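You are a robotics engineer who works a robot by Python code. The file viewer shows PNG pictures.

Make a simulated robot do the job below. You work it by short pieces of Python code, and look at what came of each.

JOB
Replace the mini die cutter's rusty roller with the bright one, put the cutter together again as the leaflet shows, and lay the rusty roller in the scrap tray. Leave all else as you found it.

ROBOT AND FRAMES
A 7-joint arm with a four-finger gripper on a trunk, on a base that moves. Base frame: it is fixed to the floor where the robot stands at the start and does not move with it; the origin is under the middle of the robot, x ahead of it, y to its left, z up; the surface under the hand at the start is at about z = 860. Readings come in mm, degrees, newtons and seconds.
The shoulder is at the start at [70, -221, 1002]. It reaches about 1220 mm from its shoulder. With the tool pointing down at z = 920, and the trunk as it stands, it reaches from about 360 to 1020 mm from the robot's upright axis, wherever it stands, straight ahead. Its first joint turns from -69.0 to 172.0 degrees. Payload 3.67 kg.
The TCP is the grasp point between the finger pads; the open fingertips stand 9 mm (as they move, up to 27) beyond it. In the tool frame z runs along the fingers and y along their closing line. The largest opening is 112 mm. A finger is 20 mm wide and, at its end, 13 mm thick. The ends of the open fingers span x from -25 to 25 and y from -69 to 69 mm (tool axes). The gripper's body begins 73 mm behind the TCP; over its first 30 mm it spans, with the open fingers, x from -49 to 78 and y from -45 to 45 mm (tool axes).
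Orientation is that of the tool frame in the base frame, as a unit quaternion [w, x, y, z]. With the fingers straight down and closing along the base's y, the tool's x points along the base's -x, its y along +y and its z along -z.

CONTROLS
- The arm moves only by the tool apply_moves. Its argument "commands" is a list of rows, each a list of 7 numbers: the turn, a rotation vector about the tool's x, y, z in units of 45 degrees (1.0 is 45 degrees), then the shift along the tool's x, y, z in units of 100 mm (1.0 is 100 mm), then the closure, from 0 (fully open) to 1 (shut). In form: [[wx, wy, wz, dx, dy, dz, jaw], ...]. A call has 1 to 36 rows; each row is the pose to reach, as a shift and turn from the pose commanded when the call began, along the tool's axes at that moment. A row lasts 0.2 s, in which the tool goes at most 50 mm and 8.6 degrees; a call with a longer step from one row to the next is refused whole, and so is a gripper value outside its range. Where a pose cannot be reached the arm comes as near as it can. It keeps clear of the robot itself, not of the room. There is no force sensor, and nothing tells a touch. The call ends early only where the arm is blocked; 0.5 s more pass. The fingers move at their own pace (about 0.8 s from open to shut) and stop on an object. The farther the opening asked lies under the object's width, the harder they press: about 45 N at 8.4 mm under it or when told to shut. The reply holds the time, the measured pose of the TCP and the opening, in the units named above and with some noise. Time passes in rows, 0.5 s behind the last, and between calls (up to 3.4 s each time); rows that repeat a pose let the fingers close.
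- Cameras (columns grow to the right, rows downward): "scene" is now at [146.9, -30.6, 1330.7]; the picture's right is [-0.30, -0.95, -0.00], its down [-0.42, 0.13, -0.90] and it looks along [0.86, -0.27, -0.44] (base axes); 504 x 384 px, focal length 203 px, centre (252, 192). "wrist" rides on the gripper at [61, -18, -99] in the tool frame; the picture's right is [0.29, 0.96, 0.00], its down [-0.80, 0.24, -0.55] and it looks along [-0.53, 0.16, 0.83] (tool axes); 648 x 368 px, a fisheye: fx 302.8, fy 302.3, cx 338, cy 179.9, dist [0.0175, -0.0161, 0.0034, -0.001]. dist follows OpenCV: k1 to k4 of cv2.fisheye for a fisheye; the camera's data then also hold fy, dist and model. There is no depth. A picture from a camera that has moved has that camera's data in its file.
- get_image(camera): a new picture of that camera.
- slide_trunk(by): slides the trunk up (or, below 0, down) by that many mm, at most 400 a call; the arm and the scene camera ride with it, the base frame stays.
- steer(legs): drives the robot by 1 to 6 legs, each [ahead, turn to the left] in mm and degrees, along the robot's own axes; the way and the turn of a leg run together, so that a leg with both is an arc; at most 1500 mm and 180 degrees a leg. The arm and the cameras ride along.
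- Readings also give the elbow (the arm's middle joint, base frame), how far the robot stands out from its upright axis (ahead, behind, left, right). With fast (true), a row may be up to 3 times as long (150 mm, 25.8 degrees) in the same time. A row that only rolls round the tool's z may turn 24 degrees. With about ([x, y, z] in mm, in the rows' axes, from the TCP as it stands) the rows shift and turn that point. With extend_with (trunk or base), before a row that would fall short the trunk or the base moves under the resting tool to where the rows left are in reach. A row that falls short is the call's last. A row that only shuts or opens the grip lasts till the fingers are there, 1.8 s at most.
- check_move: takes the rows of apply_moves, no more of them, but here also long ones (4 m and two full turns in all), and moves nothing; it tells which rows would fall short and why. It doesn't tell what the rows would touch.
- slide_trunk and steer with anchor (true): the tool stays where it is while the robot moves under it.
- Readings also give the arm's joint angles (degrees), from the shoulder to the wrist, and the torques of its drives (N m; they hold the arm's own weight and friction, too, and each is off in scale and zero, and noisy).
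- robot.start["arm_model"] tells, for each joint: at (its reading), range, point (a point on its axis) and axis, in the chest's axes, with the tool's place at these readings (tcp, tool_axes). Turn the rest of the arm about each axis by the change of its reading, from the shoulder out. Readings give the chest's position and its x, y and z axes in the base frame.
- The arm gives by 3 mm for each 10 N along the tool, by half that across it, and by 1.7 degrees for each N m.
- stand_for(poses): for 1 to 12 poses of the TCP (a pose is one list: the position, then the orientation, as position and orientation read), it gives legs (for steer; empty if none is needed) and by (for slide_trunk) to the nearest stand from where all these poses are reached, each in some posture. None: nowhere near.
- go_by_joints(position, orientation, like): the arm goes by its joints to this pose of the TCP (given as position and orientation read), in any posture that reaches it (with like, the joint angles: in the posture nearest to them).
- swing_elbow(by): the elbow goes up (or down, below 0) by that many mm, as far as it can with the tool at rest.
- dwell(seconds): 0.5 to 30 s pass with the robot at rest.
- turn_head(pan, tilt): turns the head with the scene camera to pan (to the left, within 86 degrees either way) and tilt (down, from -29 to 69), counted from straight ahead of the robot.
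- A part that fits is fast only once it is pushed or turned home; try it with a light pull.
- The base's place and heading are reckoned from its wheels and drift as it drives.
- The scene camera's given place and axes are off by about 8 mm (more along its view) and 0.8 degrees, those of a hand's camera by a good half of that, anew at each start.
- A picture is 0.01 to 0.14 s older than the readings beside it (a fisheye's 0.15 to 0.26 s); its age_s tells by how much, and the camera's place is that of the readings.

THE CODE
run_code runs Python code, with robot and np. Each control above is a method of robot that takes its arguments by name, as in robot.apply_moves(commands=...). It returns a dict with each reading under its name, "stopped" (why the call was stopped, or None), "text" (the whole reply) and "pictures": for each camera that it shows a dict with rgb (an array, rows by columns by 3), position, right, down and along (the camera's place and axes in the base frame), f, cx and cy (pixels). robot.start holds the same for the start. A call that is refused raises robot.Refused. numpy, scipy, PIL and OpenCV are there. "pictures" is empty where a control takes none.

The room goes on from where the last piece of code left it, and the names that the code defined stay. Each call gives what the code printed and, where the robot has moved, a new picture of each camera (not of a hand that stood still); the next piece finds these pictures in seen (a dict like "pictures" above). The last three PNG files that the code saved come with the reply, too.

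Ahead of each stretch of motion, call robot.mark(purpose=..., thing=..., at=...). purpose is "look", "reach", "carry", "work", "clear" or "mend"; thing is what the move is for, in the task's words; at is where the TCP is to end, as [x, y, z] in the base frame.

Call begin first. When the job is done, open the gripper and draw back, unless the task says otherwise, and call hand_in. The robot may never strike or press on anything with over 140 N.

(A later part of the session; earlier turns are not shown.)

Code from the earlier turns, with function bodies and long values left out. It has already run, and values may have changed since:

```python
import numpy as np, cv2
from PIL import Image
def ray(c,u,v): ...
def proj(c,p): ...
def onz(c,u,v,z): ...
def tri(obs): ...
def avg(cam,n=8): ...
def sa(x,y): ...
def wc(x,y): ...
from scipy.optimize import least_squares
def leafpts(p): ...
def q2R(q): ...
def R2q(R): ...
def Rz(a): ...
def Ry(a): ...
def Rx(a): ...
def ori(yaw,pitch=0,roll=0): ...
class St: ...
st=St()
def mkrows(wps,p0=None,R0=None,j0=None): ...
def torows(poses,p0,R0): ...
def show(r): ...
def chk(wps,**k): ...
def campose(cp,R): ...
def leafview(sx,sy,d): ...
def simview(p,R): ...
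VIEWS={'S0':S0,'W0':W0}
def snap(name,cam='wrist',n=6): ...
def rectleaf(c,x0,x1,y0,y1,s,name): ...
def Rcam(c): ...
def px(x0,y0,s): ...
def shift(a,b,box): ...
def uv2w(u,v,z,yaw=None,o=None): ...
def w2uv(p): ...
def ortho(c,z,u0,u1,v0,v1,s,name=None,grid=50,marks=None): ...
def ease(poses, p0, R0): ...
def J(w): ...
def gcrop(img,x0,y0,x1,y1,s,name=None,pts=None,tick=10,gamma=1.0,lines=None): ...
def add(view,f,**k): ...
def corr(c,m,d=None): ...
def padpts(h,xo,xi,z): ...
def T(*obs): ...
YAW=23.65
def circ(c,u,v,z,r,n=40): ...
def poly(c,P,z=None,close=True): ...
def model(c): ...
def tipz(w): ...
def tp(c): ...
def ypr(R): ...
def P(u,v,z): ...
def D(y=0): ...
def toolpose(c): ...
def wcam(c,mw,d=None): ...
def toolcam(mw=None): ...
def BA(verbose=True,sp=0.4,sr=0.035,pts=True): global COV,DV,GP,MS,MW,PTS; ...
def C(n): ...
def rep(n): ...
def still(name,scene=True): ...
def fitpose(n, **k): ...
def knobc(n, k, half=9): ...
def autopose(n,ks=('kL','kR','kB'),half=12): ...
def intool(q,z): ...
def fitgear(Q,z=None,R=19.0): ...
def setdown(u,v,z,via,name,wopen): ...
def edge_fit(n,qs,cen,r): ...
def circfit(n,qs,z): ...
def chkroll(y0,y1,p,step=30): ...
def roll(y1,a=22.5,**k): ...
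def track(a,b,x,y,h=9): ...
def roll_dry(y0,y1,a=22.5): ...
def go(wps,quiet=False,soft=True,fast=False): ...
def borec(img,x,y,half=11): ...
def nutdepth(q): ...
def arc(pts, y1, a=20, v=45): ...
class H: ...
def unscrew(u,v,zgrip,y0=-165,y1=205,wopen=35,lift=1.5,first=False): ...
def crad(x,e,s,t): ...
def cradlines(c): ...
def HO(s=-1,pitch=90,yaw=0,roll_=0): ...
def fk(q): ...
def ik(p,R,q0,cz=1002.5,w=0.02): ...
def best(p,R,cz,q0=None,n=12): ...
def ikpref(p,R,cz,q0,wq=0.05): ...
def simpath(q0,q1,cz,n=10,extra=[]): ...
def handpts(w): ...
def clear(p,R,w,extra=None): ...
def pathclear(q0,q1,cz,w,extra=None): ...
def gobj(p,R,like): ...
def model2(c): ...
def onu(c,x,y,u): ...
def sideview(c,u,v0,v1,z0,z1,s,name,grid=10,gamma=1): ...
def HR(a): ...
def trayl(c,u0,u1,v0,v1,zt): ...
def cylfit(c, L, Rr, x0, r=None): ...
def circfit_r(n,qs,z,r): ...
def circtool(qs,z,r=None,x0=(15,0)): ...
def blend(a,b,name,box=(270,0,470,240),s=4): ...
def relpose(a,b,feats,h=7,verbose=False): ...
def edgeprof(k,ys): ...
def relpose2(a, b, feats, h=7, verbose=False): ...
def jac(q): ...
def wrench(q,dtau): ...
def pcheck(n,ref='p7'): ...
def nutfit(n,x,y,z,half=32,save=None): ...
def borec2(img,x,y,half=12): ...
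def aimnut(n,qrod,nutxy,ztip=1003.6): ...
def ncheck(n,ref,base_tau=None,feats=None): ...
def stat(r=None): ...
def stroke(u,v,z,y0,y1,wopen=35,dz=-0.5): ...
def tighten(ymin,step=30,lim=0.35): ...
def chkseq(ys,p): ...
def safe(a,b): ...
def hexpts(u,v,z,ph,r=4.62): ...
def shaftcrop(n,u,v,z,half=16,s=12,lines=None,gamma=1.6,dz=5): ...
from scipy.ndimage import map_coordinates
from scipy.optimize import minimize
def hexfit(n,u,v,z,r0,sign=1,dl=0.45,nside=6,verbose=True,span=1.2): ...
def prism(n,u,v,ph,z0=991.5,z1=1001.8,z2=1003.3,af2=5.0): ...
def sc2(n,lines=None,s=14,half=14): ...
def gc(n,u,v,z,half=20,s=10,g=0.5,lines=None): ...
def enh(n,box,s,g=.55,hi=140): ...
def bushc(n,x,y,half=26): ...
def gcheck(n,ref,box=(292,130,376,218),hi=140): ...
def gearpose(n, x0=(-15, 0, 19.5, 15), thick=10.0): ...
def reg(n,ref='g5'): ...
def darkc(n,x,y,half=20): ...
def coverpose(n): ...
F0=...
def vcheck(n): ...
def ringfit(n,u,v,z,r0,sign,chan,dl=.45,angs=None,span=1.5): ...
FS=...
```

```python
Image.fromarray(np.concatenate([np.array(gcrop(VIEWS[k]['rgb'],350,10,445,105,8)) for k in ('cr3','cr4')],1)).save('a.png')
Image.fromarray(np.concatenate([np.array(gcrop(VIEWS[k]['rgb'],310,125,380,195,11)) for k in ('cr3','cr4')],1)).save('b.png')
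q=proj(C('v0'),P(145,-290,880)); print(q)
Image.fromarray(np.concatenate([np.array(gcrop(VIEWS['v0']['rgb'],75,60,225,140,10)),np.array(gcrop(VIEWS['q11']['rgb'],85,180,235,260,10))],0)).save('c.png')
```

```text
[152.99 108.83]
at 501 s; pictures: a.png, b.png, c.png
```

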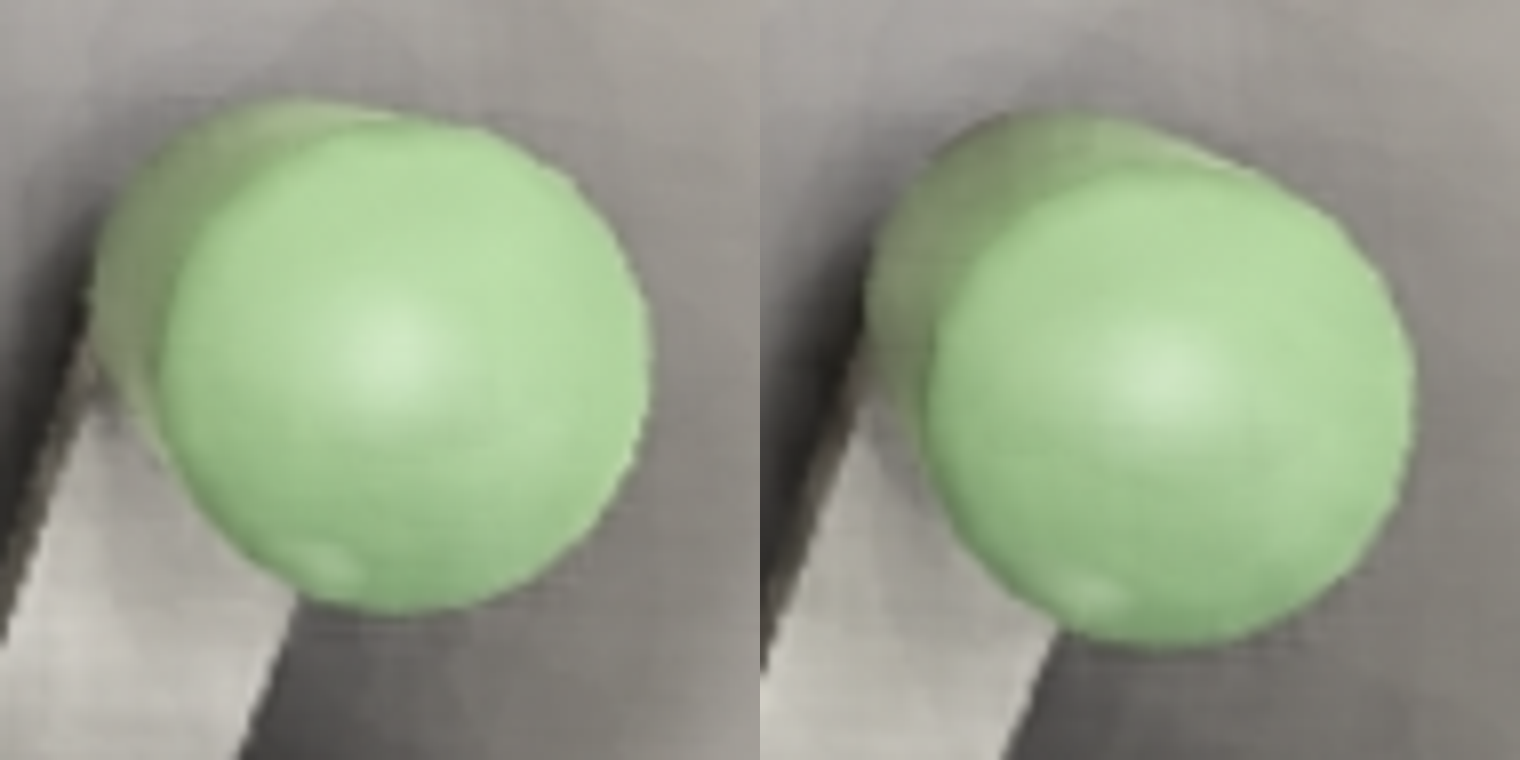

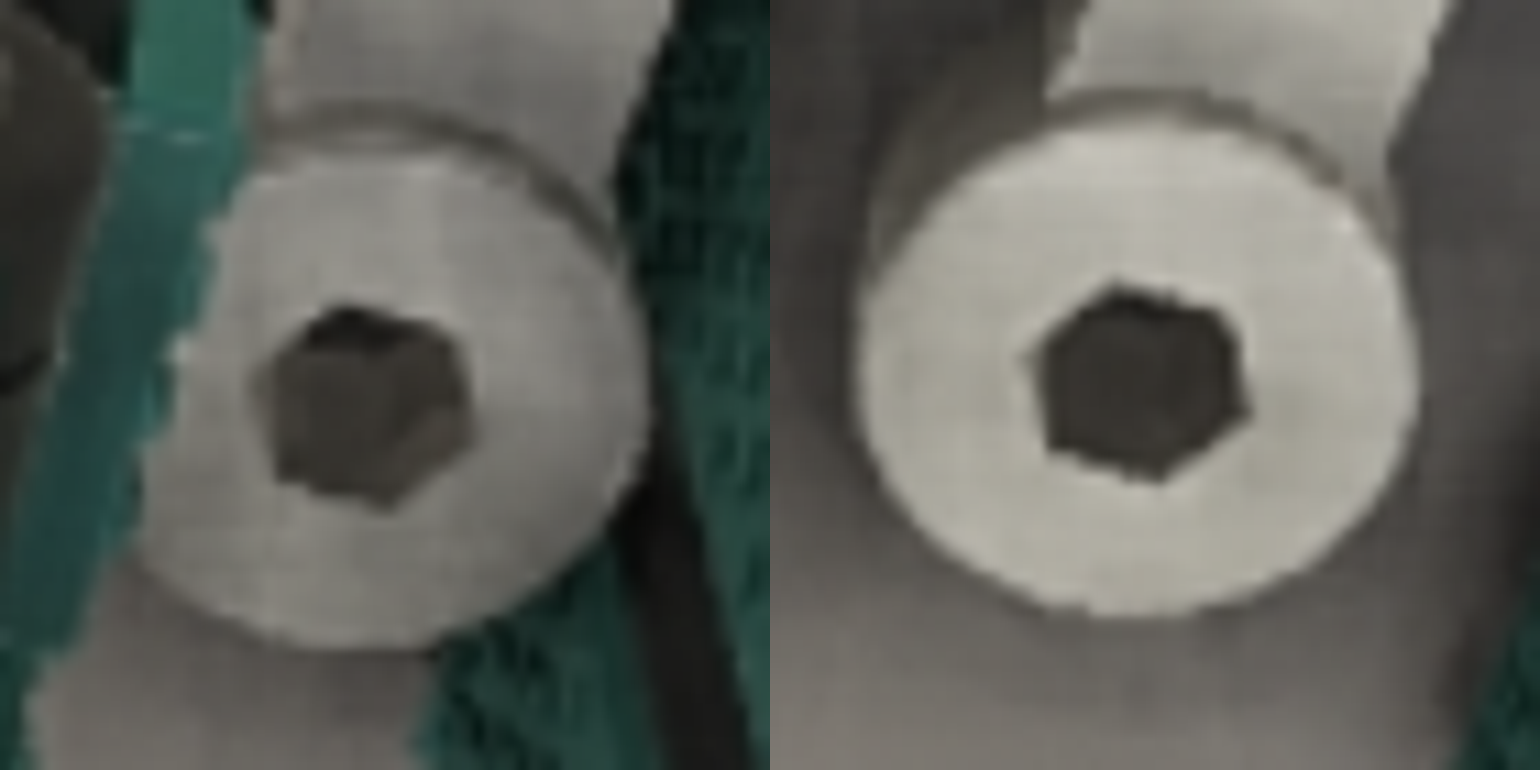

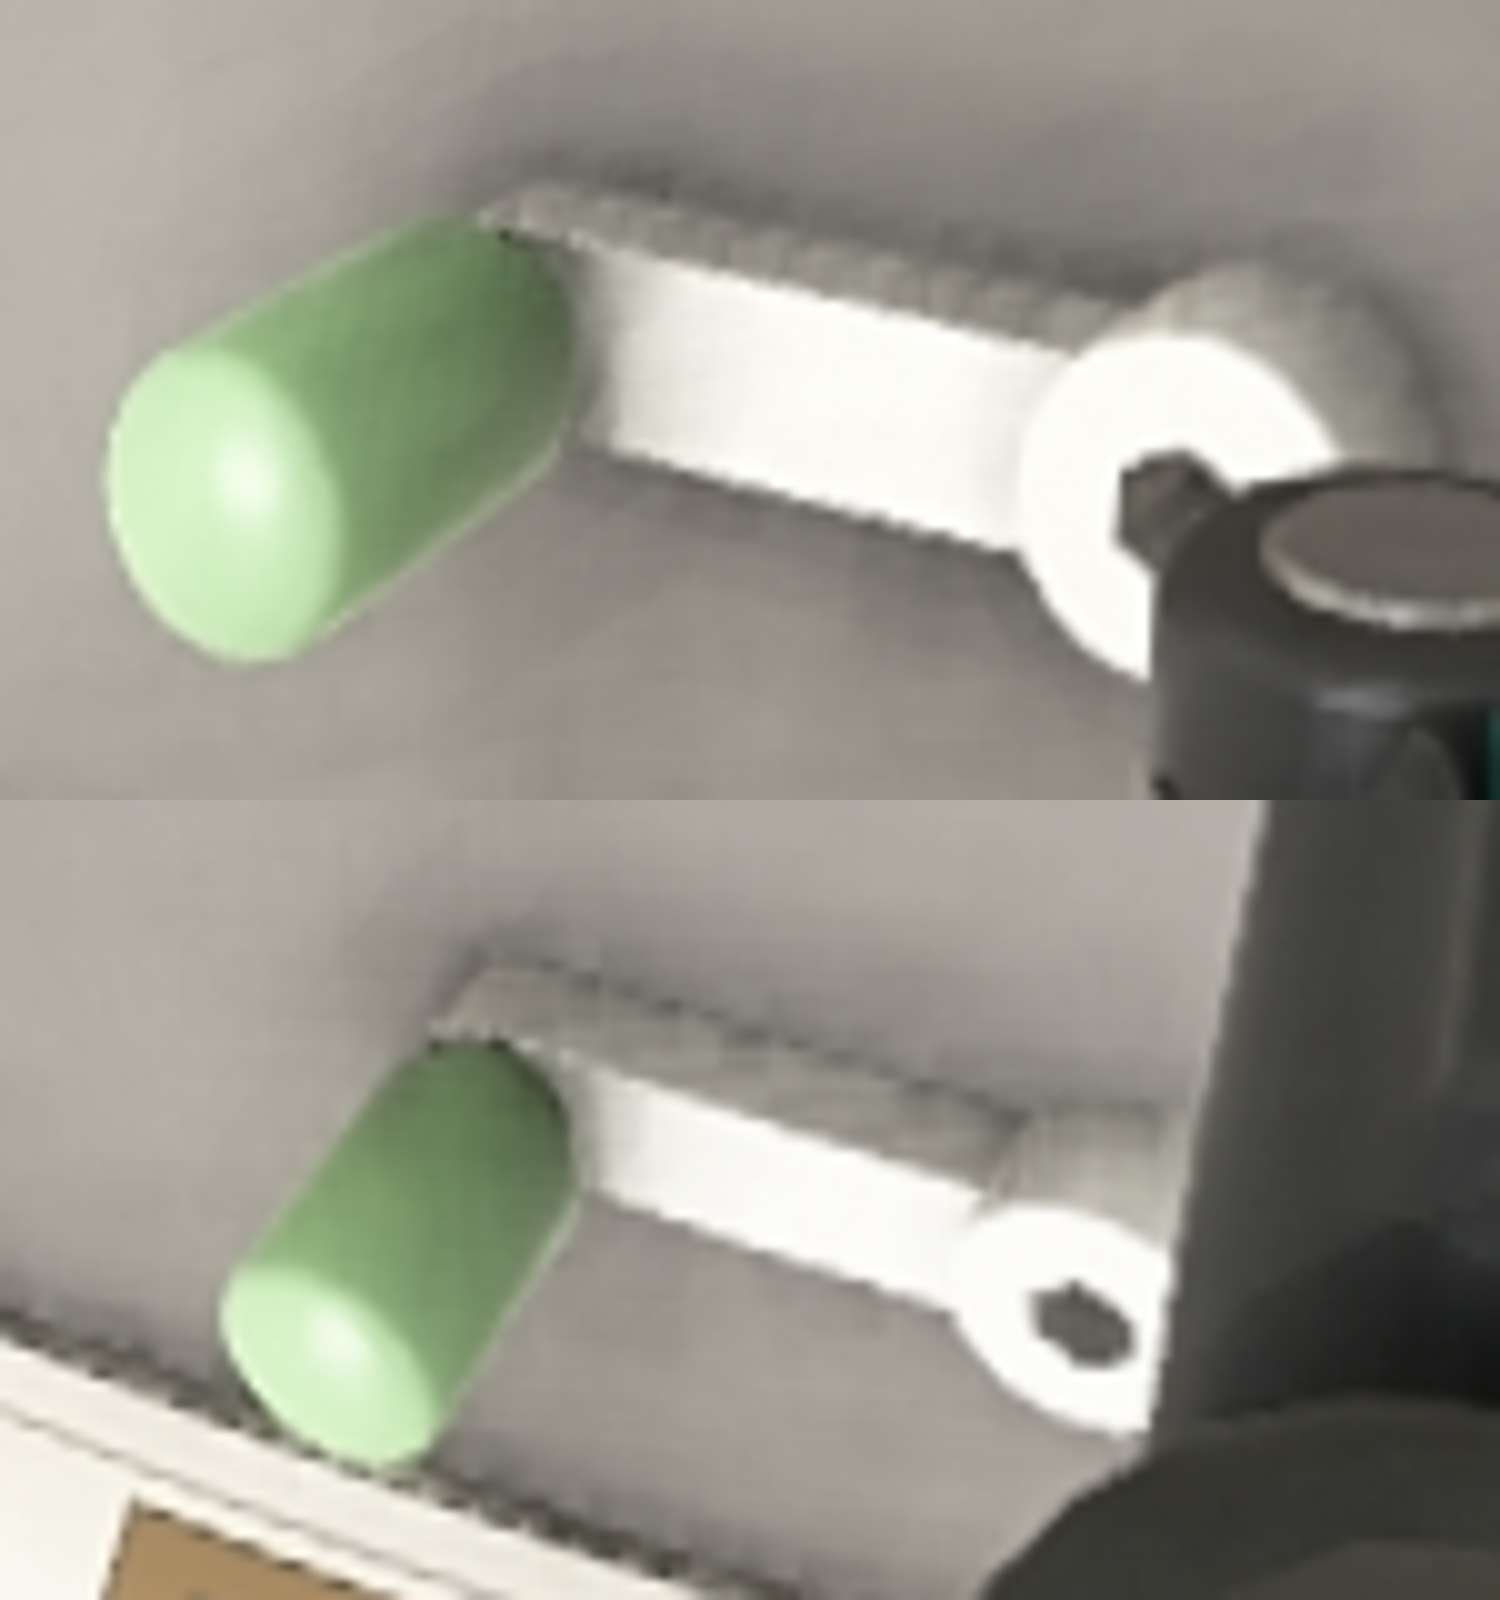

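```python
robot.mark(purpose='clear',thing='cover',at=[float(x) for x in P(17,-0.5,1058)])
go([dict(p=P(17.2,-0.5,1019.2)),dict(j=J(66),jnow=True,n=2),dict(p=P(17.2,-0.5,1060),R=D(0),v=22)],quiet=True); st.yaw=0
snap('v7')
robot.mark(purpose='reach',thing='crank',at=[float(x) for x in P(144.7,-265.5,888.5)])
w=arc([P(85,-150,1060),P(135,-250,1000),P(144.7,-265.5,930)],90,a=8.2,v=42)
go([dict(x,a=8.4,v=48,j=J(44)) for x in w])
still('w0'); rep('w0')
x=hexfit('w0',144.7,-265,872,4.3,sign=-1,span=2.5)
gcrop(VIEWS['w0']['rgb'],270,0,450,200,5,'a.png',lines=[proj(C('w0'),hexpts(*x[:2],872,x[3],x[2]/.866))])
gcrop(VIEWS['v7']['rgb'],200,0,500,240,4,'b.png')
```

```text
t 506.0 pos [ 938.8 -185.2  930. ] err [-0.35 -0.74  0.  ] rot err [-0.19  0.13  0.02] open 43.8 stopped None
   q [97.7, 21.3, 49.0, 63.5, -63.9, -60.5, -81.0] tau [59.28, 1.85, 12.88, -10.18, -0.1, 0.95, 0.51] chest z 1331.9
w0 actual uvz [ 144.05 -265.76  929.93] cmd [ 144.7 -265.5  930. ] ypr [89.87 -0.05  0.04] open 43.8 tau [59.46  2.02 12.1  -9.84 -0.05  0.77  0.52]
w0 centre [ 144.05 -264.87] AF 8.49 vertex phase -3.6 score 10.4
at 506 s; pictures: scene, wrist, a.png, b.png
```

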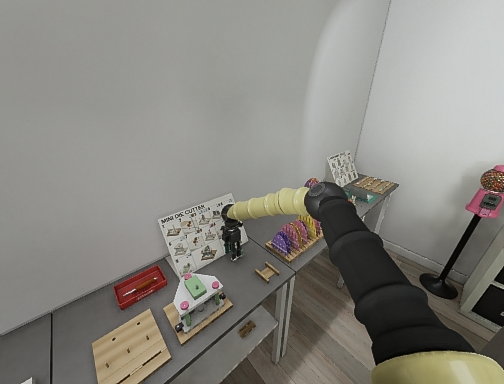

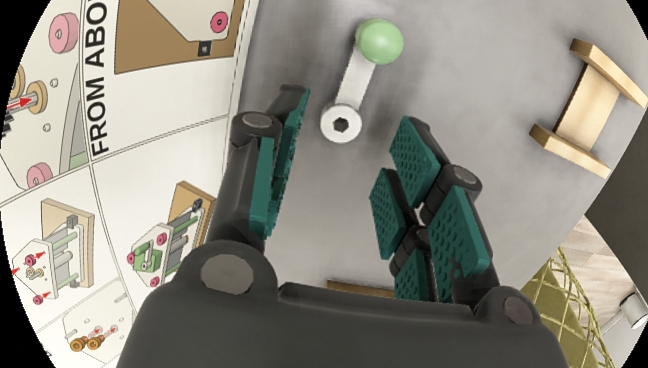

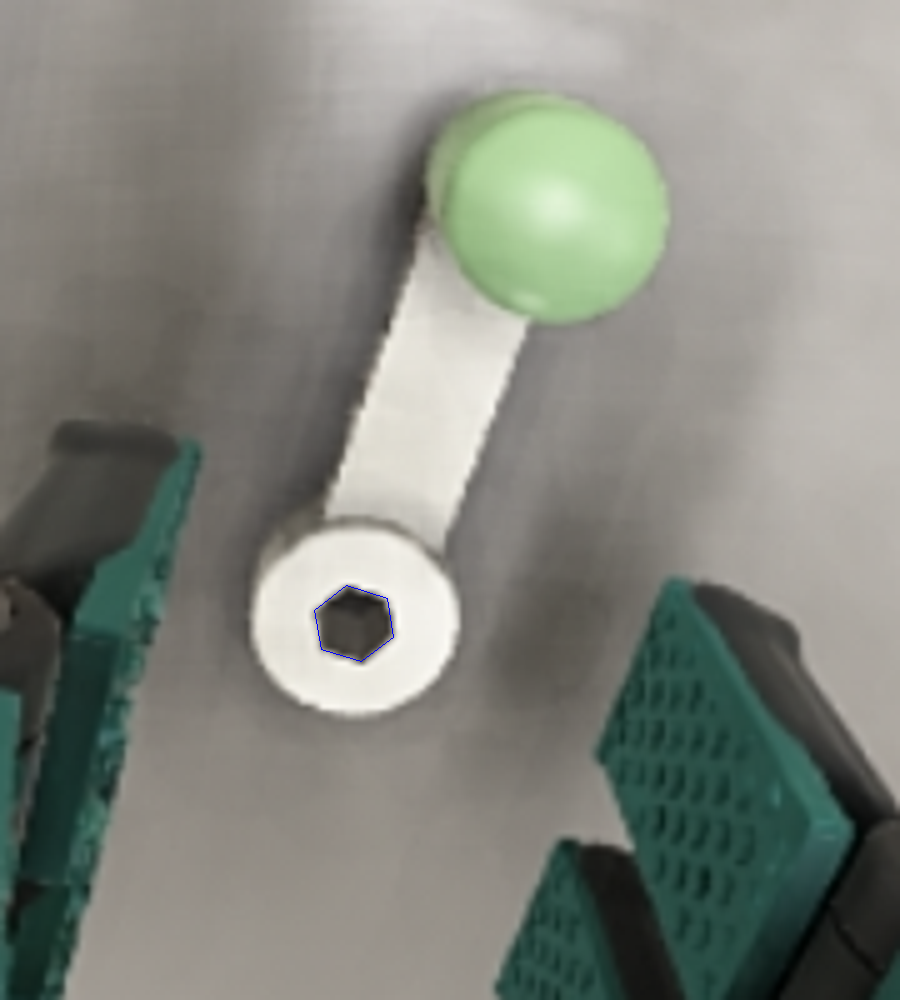

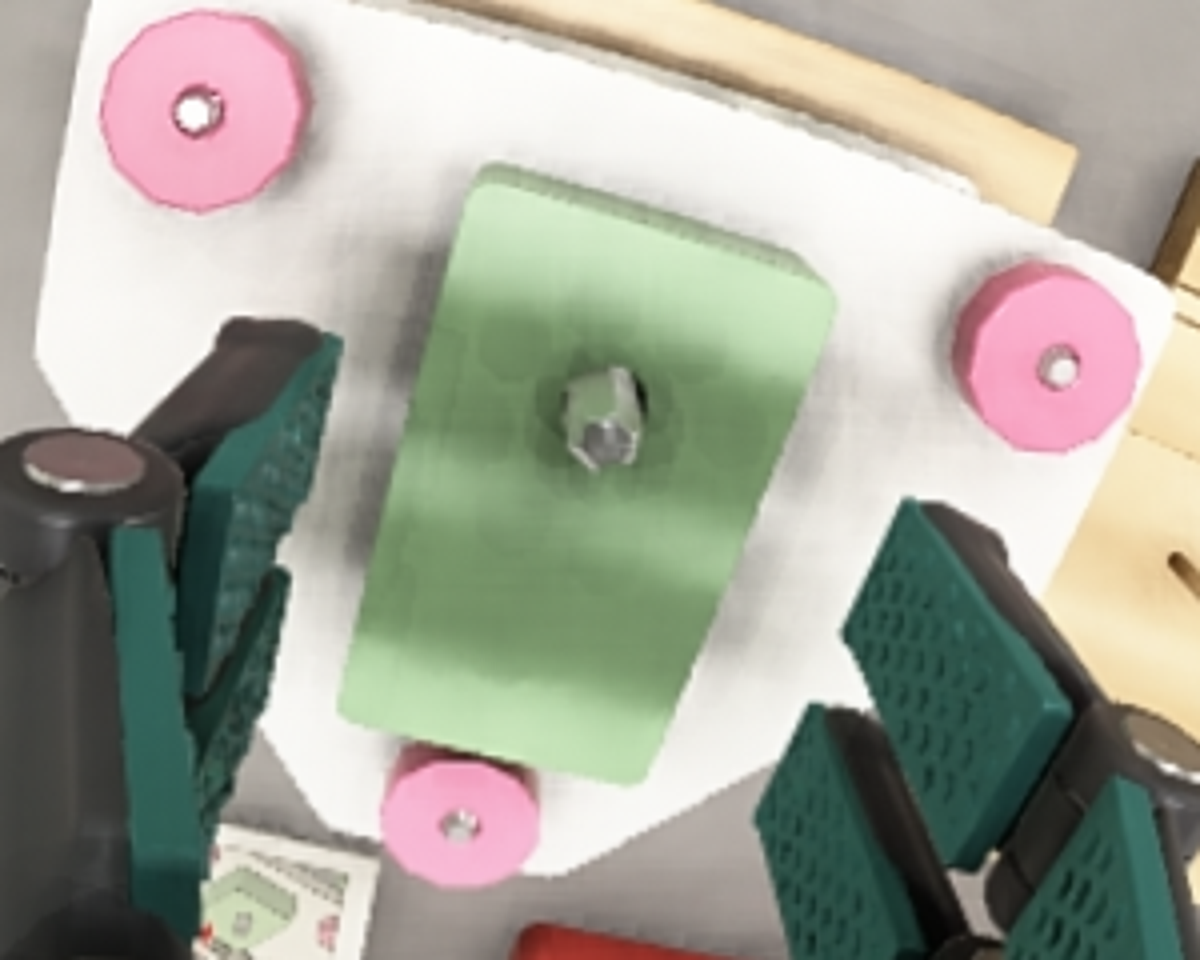

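```python
go([dict(p=P(144.4,-264.9,900),v=30),dict(p=P(144.4,-264.9,888.4),v=10),dict(j=J(10),jnow=True,n=2)])
snap('w1')
robot.mark(purpose='carry',thing='crank',at=[float(x) for x in P(-0.3,-0.5,1039)])
go([dict(p=P(144.4,-264.9,925),v=25),dict(p=P(110,-205,1050),v=45),dict(p=P(50,-100,1076),v=45),dict(p=P(-0.5,-0.6,1072),v=40)])
still('w2'); rep('w2')
Image.fromarray(np.concatenate([np.array(gcrop(VIEWS[k]['rgb'],290,10,450,210,4.8)) for k in ('cr2','w2')],1)).save('a.png')
Image.fromarray(np.concatenate([np.array(gcrop(VIEWS[k]['rgb'],310,125,380,195,11,gamma=.8)) for k in ('cr2','w2')],1)).save('b.png')
Image.fromarray(VIEWS['w2']['rgb']).resize((1296,736),Image.BICUBIC).save('c.png')
```

```text
t 508.5 pos [ 939.4 -184.6  888.5] err [ 0.76 -0.57  0.1 ] rot err [-0.03  0.16 -0.08] open 21.9 stopped None
   q [94.8, 20.2, 48.1, 61.3, -63.5, -58.3, -81.8] tau [58.92, 2.78, 10.53, -8.76, -0.06, 0.9, 0.5] chest z 1331.8
t 511.5 pos [ 698.5   -0.6 1071.7] err [-1.38 -0.55 -0.3 ] rot err [-0.03  0.16 -0.14] open 21.9 stopped None
   q [118.4, 19.3, 49.2, 104.9, -67.5, -56.3, -44.7] tau [47.28, 3.68, 14.05, -9.28, 0.03, 0.8, 0.52] chest z 1332.1
w2 actual uvz [  -1.68   -0.84 1071.96] cmd [  -0.5   -0.6 1072. ] ypr [89.92 -0.1   0.15] open 21.9 tau [48.08  2.68 13.85 -8.87 -0.15  0.8   0.48]
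at 512 s; pictures: scene, wrist, a.png, b.png, c.png
```

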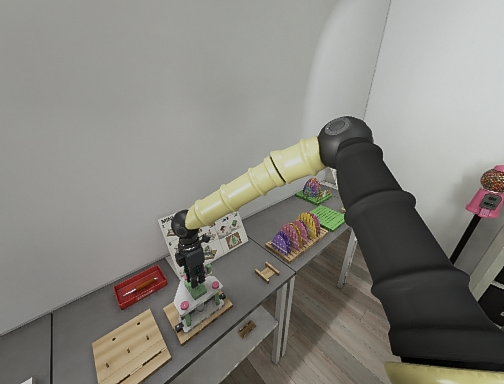

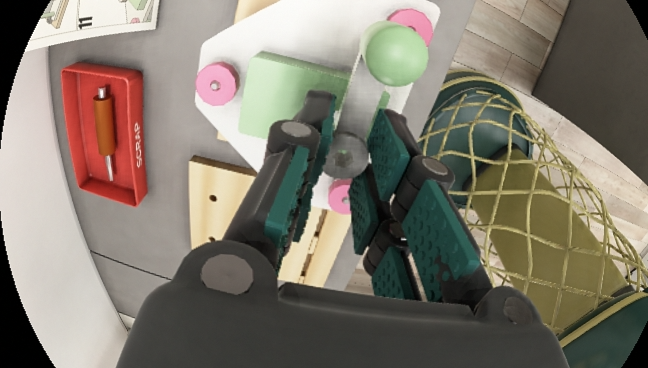

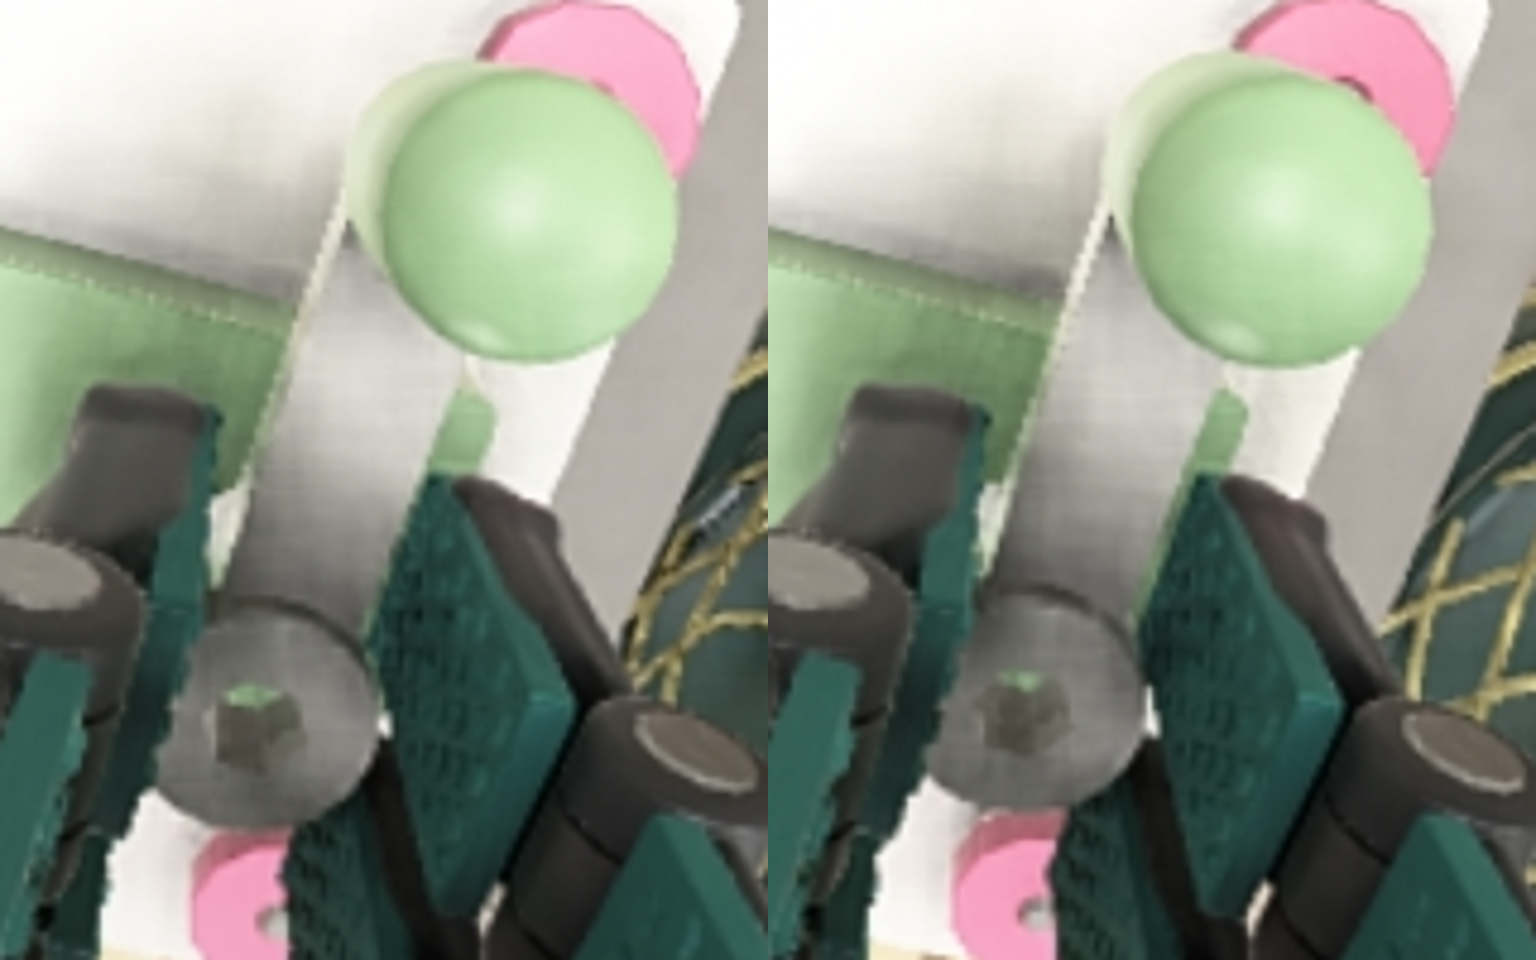

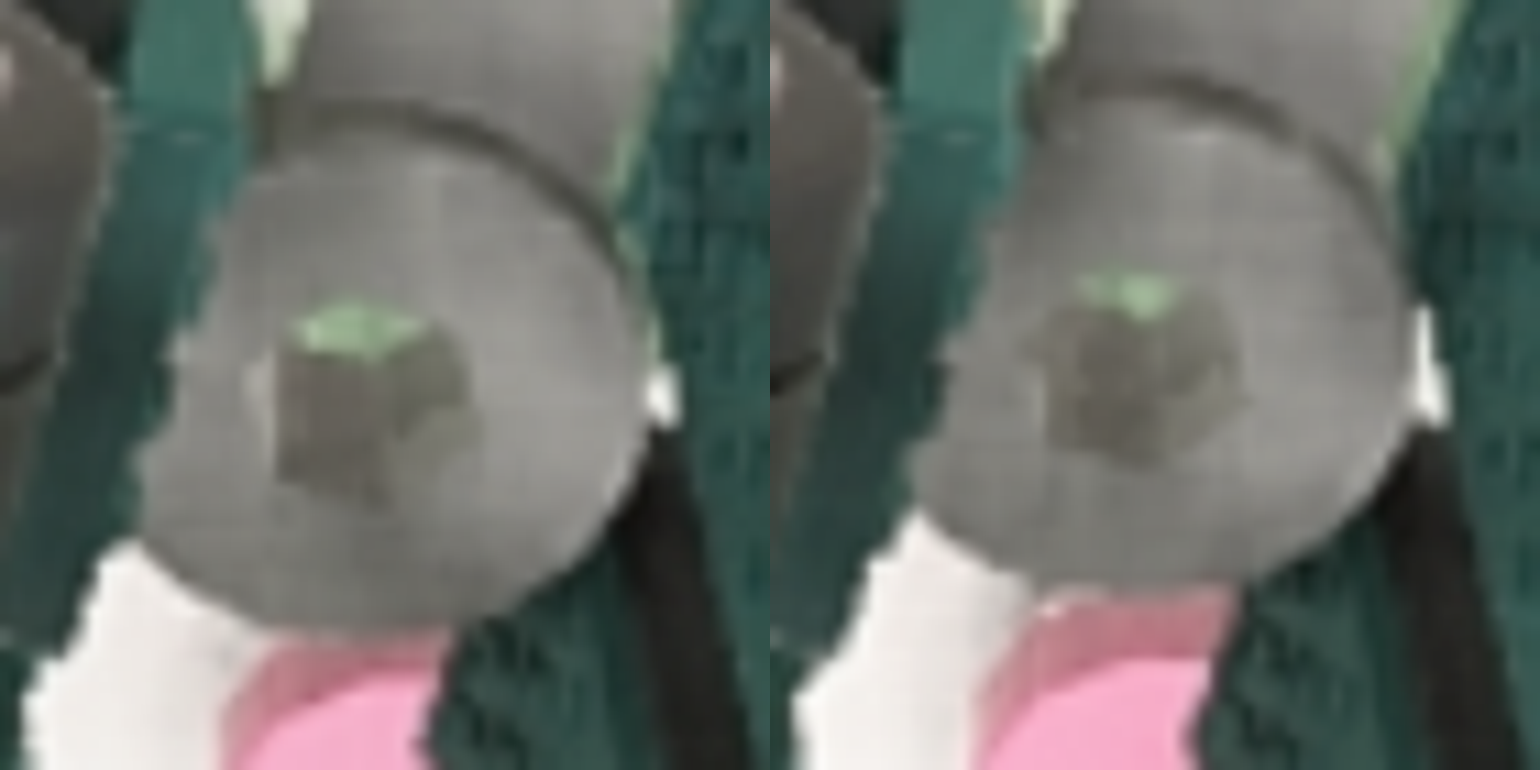

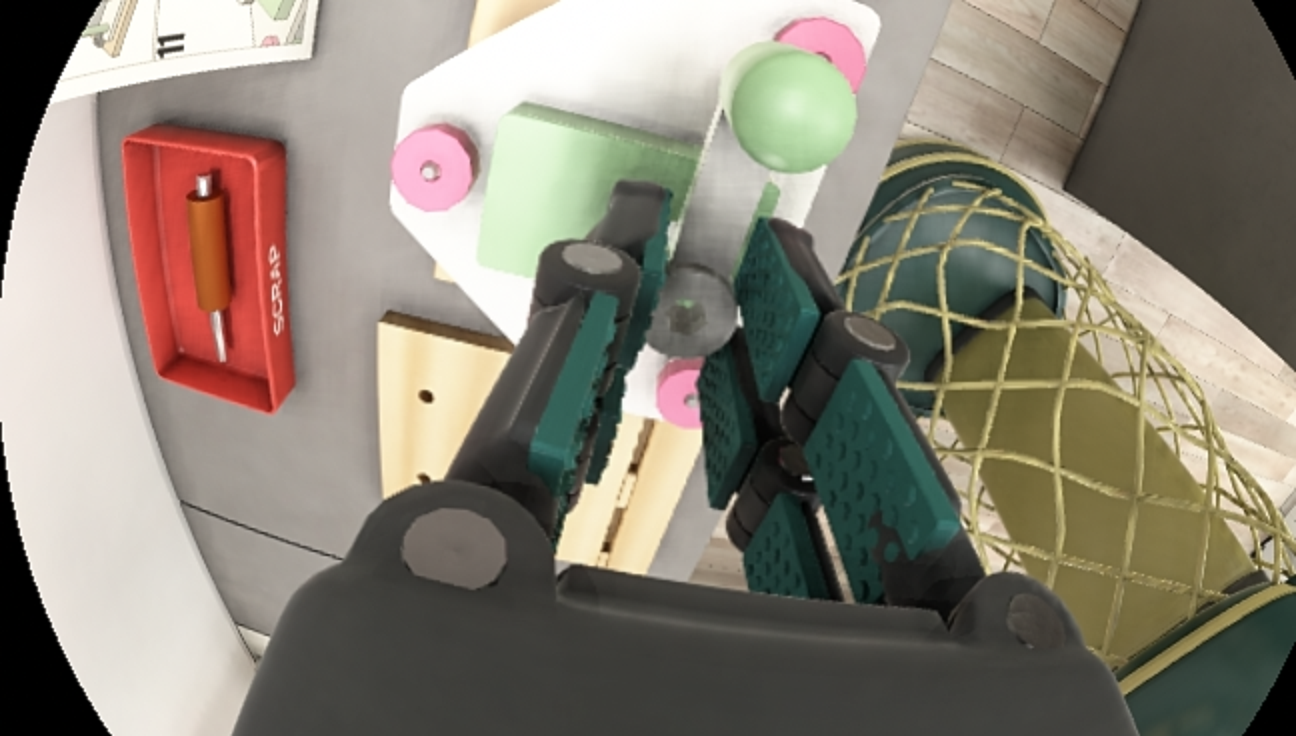

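```python
def crankmodel(dm):
    L,zt,zb,rk,rh=dm; out=[]
    def circ_(c,r,angs): 
        A=np.radians(angs); n=np.c_[np.cos(A),np.sin(A),0*A]; return np.array(c)+r*n,n
    return circ_
def edgescore(img,cam,pts,nrm,dl=.35,mode='abs'):
    a=proj(cam,pts-dl*nrm); b=proj(cam,pts+dl*nrm)
    f=lambda q:np.stack([map_coordinates(img[...,k],[q[:,1],q[:,0]],order=3,mode='nearest',prefilter=False) for k in range(3)],1)
    return np.sqrt(np.linalg.norm(f(a)-f(b),axis=1))
def circ3(c,r,angs):
    A=np.radians(np.array(angs,float)); n=np.c_[np.cos(A),np.sin(A),0*A]; return np.array(c)+r*n,n
# triangulate the crank's dimensions from the views on the table
obs={'top':[('w0',(270+556/5-.5,213/5-.5)),('v0',(75+225/10-.5,60+505/10-.5)),('q11',(85+332/10-.5,180+(1368-800)/10-.5))],
     'hub':[('w0',(270+356/5-.5,622/5-.5)),('q11',(85+1083/10-.5,180+(1325-800)/10-.5)),('cr4',(310+(1138-770)/11-.5,125+378/11-.5))]}
TP={}
for k,o in obs.items():
    s=least_squares(lambda X:np.concatenate([proj(C(n),P(*X))-np.array(q) for n,q in o]),[144,-300,880]); TP[k]=s.x; print(k,s.x,np.round(s.fun,1))
print(TP['top']-TP['hub'])
tc=toolcam()
def knobrim(n,c0):
    img=VIEWS[n]['rgb'].astype(float)
    def sc(x):
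        p,nr=circ3([x[0],x[1],x[2]],x[3],np.arange(0,360,6)); return -edgescore(img,tc,p,nr,dl=.2).mean()
    s=minimize(lambda x:sc([x[0],x[1],c0[2],x[2]]),[c0[0],c0[1],c0[3]],method='Nelder-Mead',options=dict(initial_simplex=np.r_[[[c0[0],c0[1],c0[3]]],np.array([c0[0],c0[1],c0[3]])+np.diag([.3,.3,.2])],xatol=.01,fatol=.001)); return s.x,-s.fun
zt=15.3-(TP['top'][2]-TP['hub'][2]-1.1)
for n,q in (('cr2',(290+531/4.8-.5,10+215/4.8-.5)),('w2',(290+(1283-768)/4.8-.5,10+219/4.8-.5))):
    c=intool(q,zt); r=30.5/302*np.linalg.norm(c-tc['position']); print(n,c,r,knobrim(n,[c[0],c[1],zt,r]))
```

```text
top [ 142.49 -318.82  900.19] [-0.5  0.4  0.7 -0.1 -1.7 -0.3]
hub [ 144.21 -264.8   871.78] [-0.6  0.4 -0.9 -1.  -0.1  0.2]
[ -1.72 -54.03  28.41]
cr2 [ 55.05   1.14 -12.01] 9.616068539907667 (array([54.75,  1.23,  9.73]), np.float64(6.239946528699691))
w2 [ 54.46   0.26 -12.01] 9.60088454758517 (array([54.17,  0.39,  9.77]), np.float64(6.3642594420482705))
at 512 s; pictures: none, as the robot has not moved
```

```python
FK=[(219,85,('z',1002)),(262,54,('z',988)),(243,130,('z',1008)),(254,60,('z',1008)),(64,68,('z',895)),(136,204,('z',895)),(142,72,('z',895)),(80,187,('z',895)),(191,158,('z',875)),(156,28,('z',870)),(202,44,('z',988)),(198,105,('z',988)),(219,139,('z',878)),(442,12,('z',988))]
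d=relpose2('cr2','w2',FK,verbose=True); print('cr2',w2uv(C('cr2')['tp'][0]))
print('hub in cr3',intool((342.7,161.6),15.3))
Image.fromarray(VIEWS['cr1']['rgb']).resize((1296,736),Image.BICUBIC).save('c.png')
FK1=None
d12=relpose2('cr2','cr1',FK)
# shaft now against originally, from the cover pictures
d4=relpose2('co1','v4',F0); q,cc=track(VIEWS['co1']['rgb'],VIEWS['v4']['rgb'],357,148,7); print(q,cc,w2uv(onz(wcam(VIEWS['v4'],MW,d4),*q,1023))-w2uv(onz(C('co1'),357,148,1023)))
```

```text
(219, 85) [ 0.4  -0.05] 0.931
(262, 54) [ 0.07 -0.06] 0.987
(243, 130) [-0.24  0.05] 0.985
(254, 60) [0.07 0.08] 0.977
(64, 68) [-0.19  0.02] 0.986
(136, 204) [0.05 0.08] 0.997
(142, 72) [0.08 0.24] 0.994
(80, 187) [ 0.03 -0.02] 0.998
(191, 158) [0.18 0.05] 0.988
(156, 28) [ 0.05 -0.08] 0.993
(202, 44) [-0.07 -0.16] 0.995
(198, 105) [-0.63 -0.65] 0.989
(219, 139) [ 0.31 -0.09] 0.994
(442, 12) [-0.09  0.14] 0.992
cr2 -> w2 n 14 dpos uvz [-1.39 -0.19  1.91] rot uvz [-0.04  0.18 -0.18] med 0.08
cr2 [  -0.26   -1.2  1070.78]
hub in cr3 [-1.01  0.46 15.3 ]
cr2 -> cr1 n 12 dpos uvz [  0.49   0.25 -32.45] rot uvz [-0.03 -0.01  0.01] med 0.15
co1 -> v4 n 11 dpos uvz [0.91 0.1  0.29] rot uvz [ 0.24 -0.02 -0.13] med 0.04
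[355.75 143.91] 0.7078852370049227 [-0.47 -0.8   0.  ]
at 512 s; pictures: c.png
```

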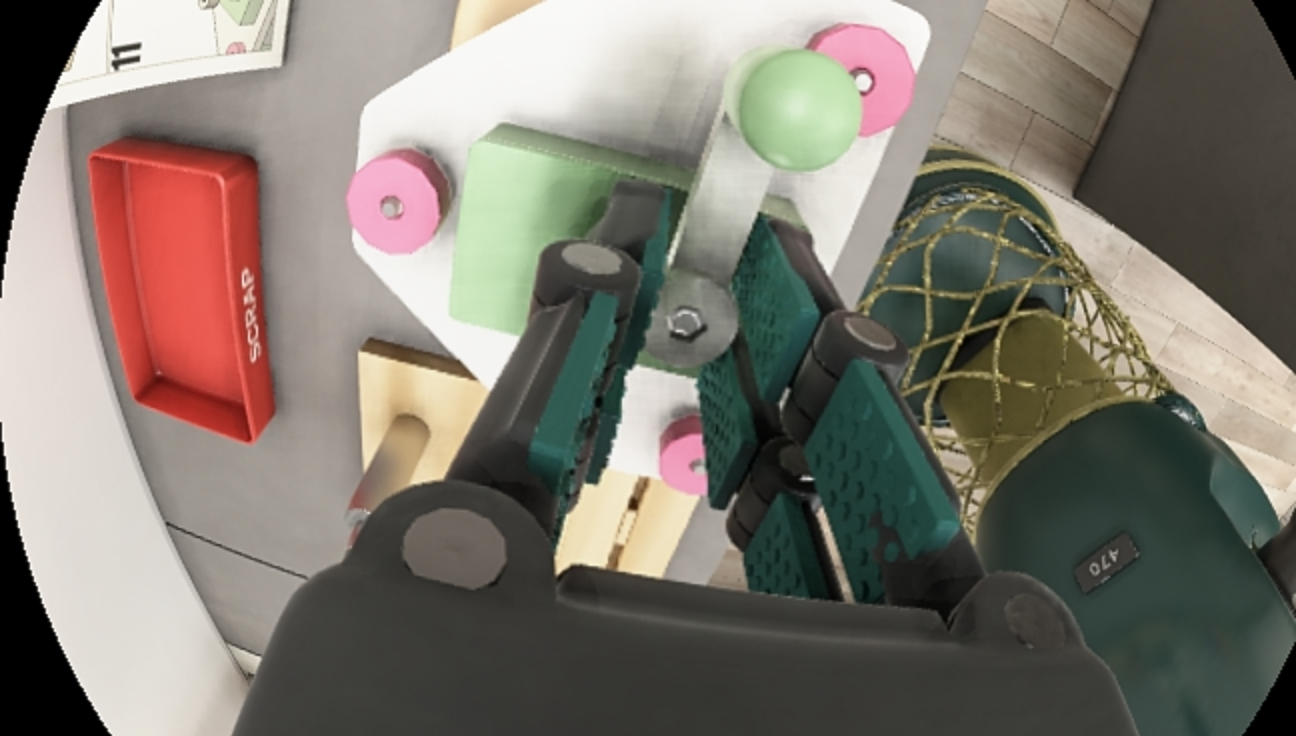

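```python
RC=D(89.3)@Ry(-2.4)
print(np.round(Rz(-YAW)@RC@np.array([-np.sin(np.radians(2.4)),0,-np.cos(np.radians(2.4))]),4))
go([dict(p=P(0.5,-0.75,1058),R=RC,v=7)],quiet=True); st.yaw=89.3
still('w3'); d=relpose2('cr2','w3',FK); rep('w3')
Image.fromarray(np.concatenate([np.array(gcrop(VIEWS[k]['rgb'],310,125,380,195,11,gamma=.8)) for k in ('w2','w3')],1)).save('b.png')
```

```text
[0. 0. 1.]
cr2 -> w3 n 12 dpos uvz [  0.73   0.22 -11.81] rot uvz [ 2.46  0.03 -0.65] med 0.08
w3 actual uvz [   1.87   -1.14 1057.63] cmd [   0.5    -0.75 1058.  ] ypr [89.36 -0.04  2.6 ] open 21.9 tau [48.63  2.75 14.32 -8.71 -0.03  0.86  0.53]
at 514 s; pictures: scene, wrist, b.png
```

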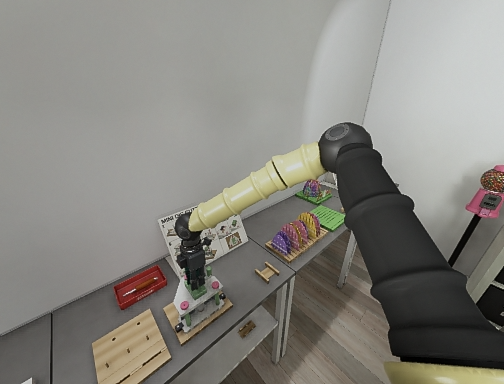

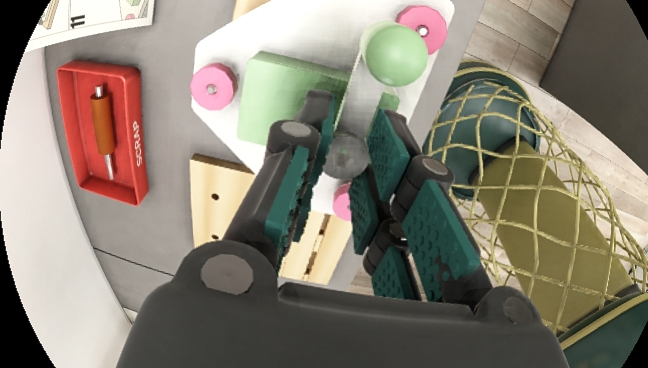

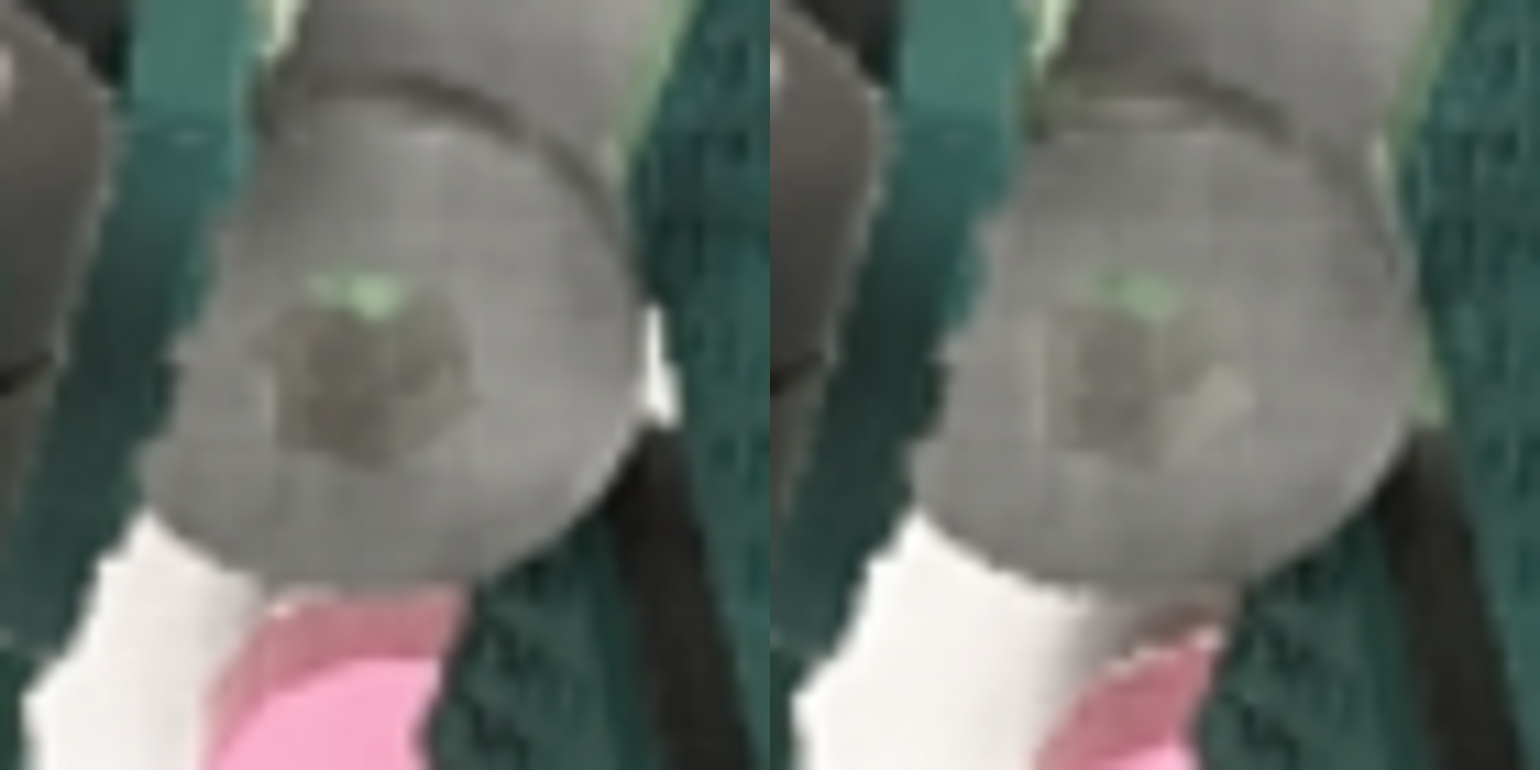

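```python
robot.mark(purpose='work',thing='crank',at=[float(x) for x in P(0.1,-1.1,1040)])
go([dict(p=P(0.15,-1.15,1056)),dict(p=P(0.15,-1.15,1047.5),v=2.2)],soft=False,quiet=True); stat()
def wcheck(n,ref='w3'):
    still(n); rep(n); print(wrench(VIEWS[n]['q'],VIEWS[n]['tau']-VIEWS['w3']['tau'])[:2]); relpose2('cr2',n,FK)
    Image.fromarray(np.concatenate([np.array(gcrop(VIEWS[k]['rgb'],310,125,380,195,11,gamma=.8)) for k in (ref,n)],1)).save('b.png')
wcheck('w4')
```

```text
t 514.8 uvz [   1.03   -0.89 1048.8 ] zerr 1.3 open 21.9 rot err z -0.01 tau7 0.55 q [116.2, 19.8, 48.8, 104.2, -67.5, -53.7, -45.5] tau1 48.97
w4 actual uvz [   0.79   -1.15 1048.62] cmd [   0.15   -1.15 1047.5 ] ypr [89.28  0.09  2.67] open 21.9 tau [48.31  3.04 14.05 -8.04  0.03  0.9   0.46]
(array([1.79, 0.45, 0.2 ]), array([-0.22,  0.34, -0.05]))
cr2 -> w4 n 11 dpos uvz [  0.49  -0.37 -22.51] rot uvz [ 2.45  0.04 -0.67] med 0.07
at 515 s; pictures: scene, wrist, b.png
```

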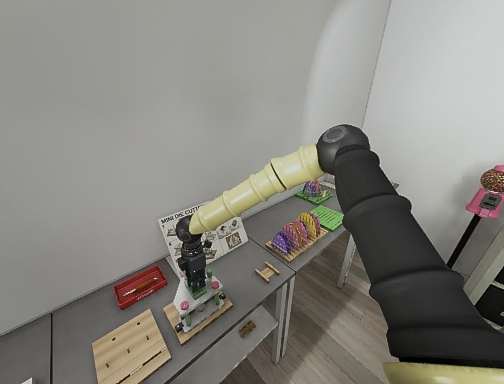

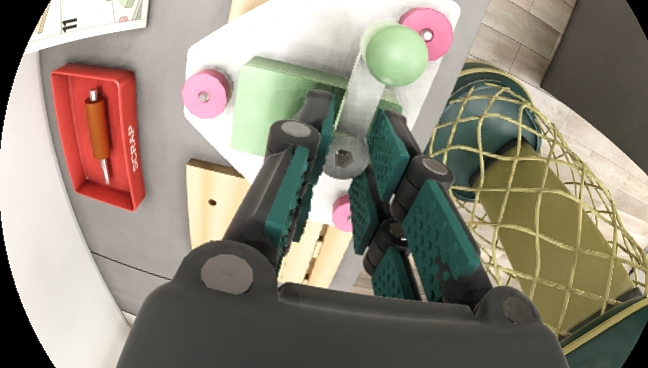

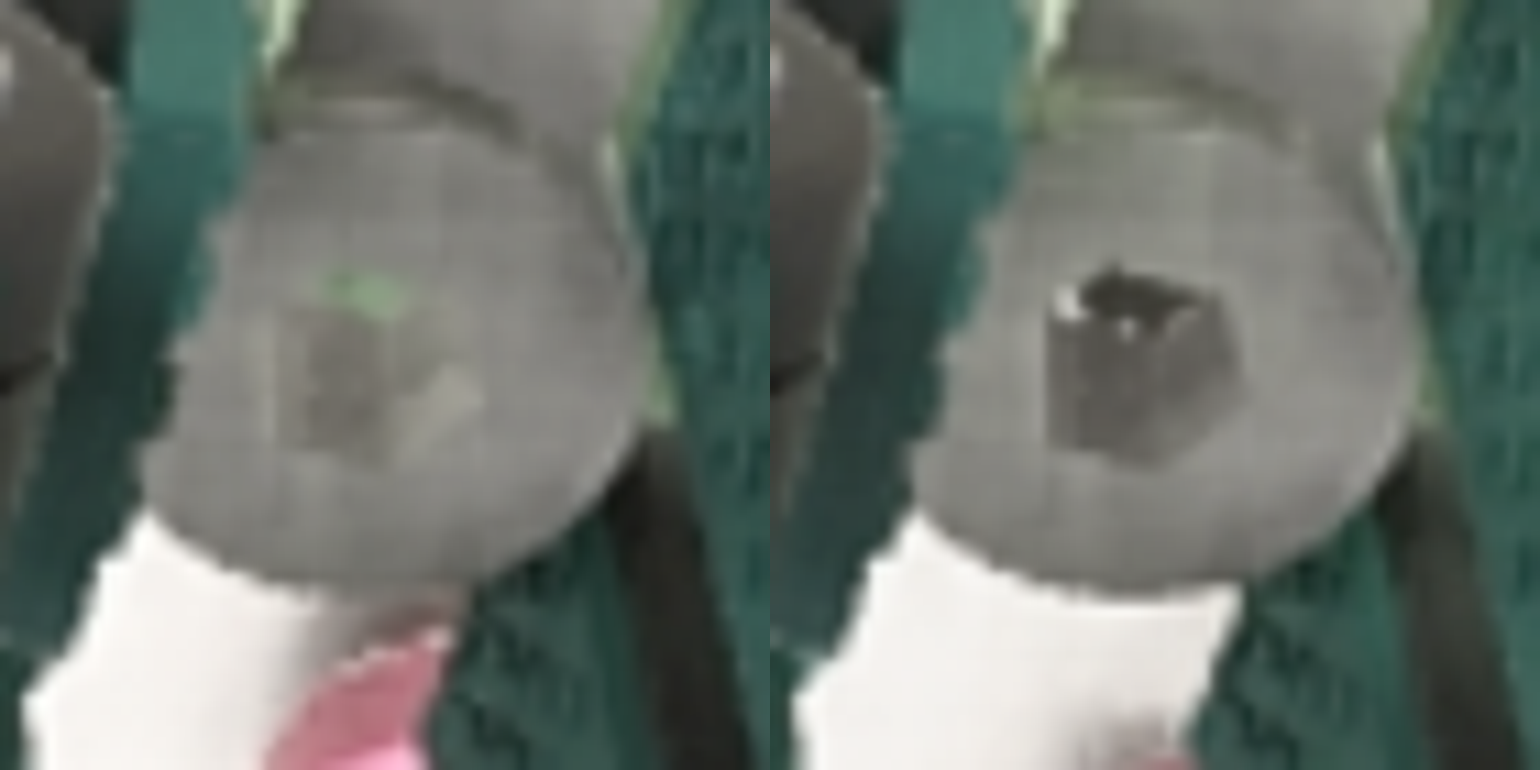

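```python
robot.mark(purpose='work',thing='crank',at=[float(x) for x in P(0.15,-1.15,1040)])
go([dict(p=P(0.15,-1.15,1039.0),R=RC,v=12)],quiet=True)
stat(); wcheck('w5',ref='cr1')
```

```text
t 515.9 uvz [  -0.48   -1.1  1038.5 ] zerr -0.5 open 21.9 rot err z -0.11 tau7 0.61 q [115.8, 19.6, 48.2, 104.2, -68.1, -52.9, -45.2] tau1 49.95
w5 actual uvz [  -0.27   -0.69 1038.02] cmd [   0.15   -1.15 1039.  ] ypr [89.37 -0.03  2.68] open 21.9 tau [48.8   2.67 13.52 -7.79 -0.1   1.    0.52]
(array([2.86, 0.33, 0.39]), array([-0.08,  0.8 ,  0.03]))
cr2 -> w5 n 12 dpos uvz [  0.06  -0.66 -31.32] rot uvz [ 2.44  0.08 -0.67] med 0.08
at 516 s; pictures: scene, wrist, b.png
```

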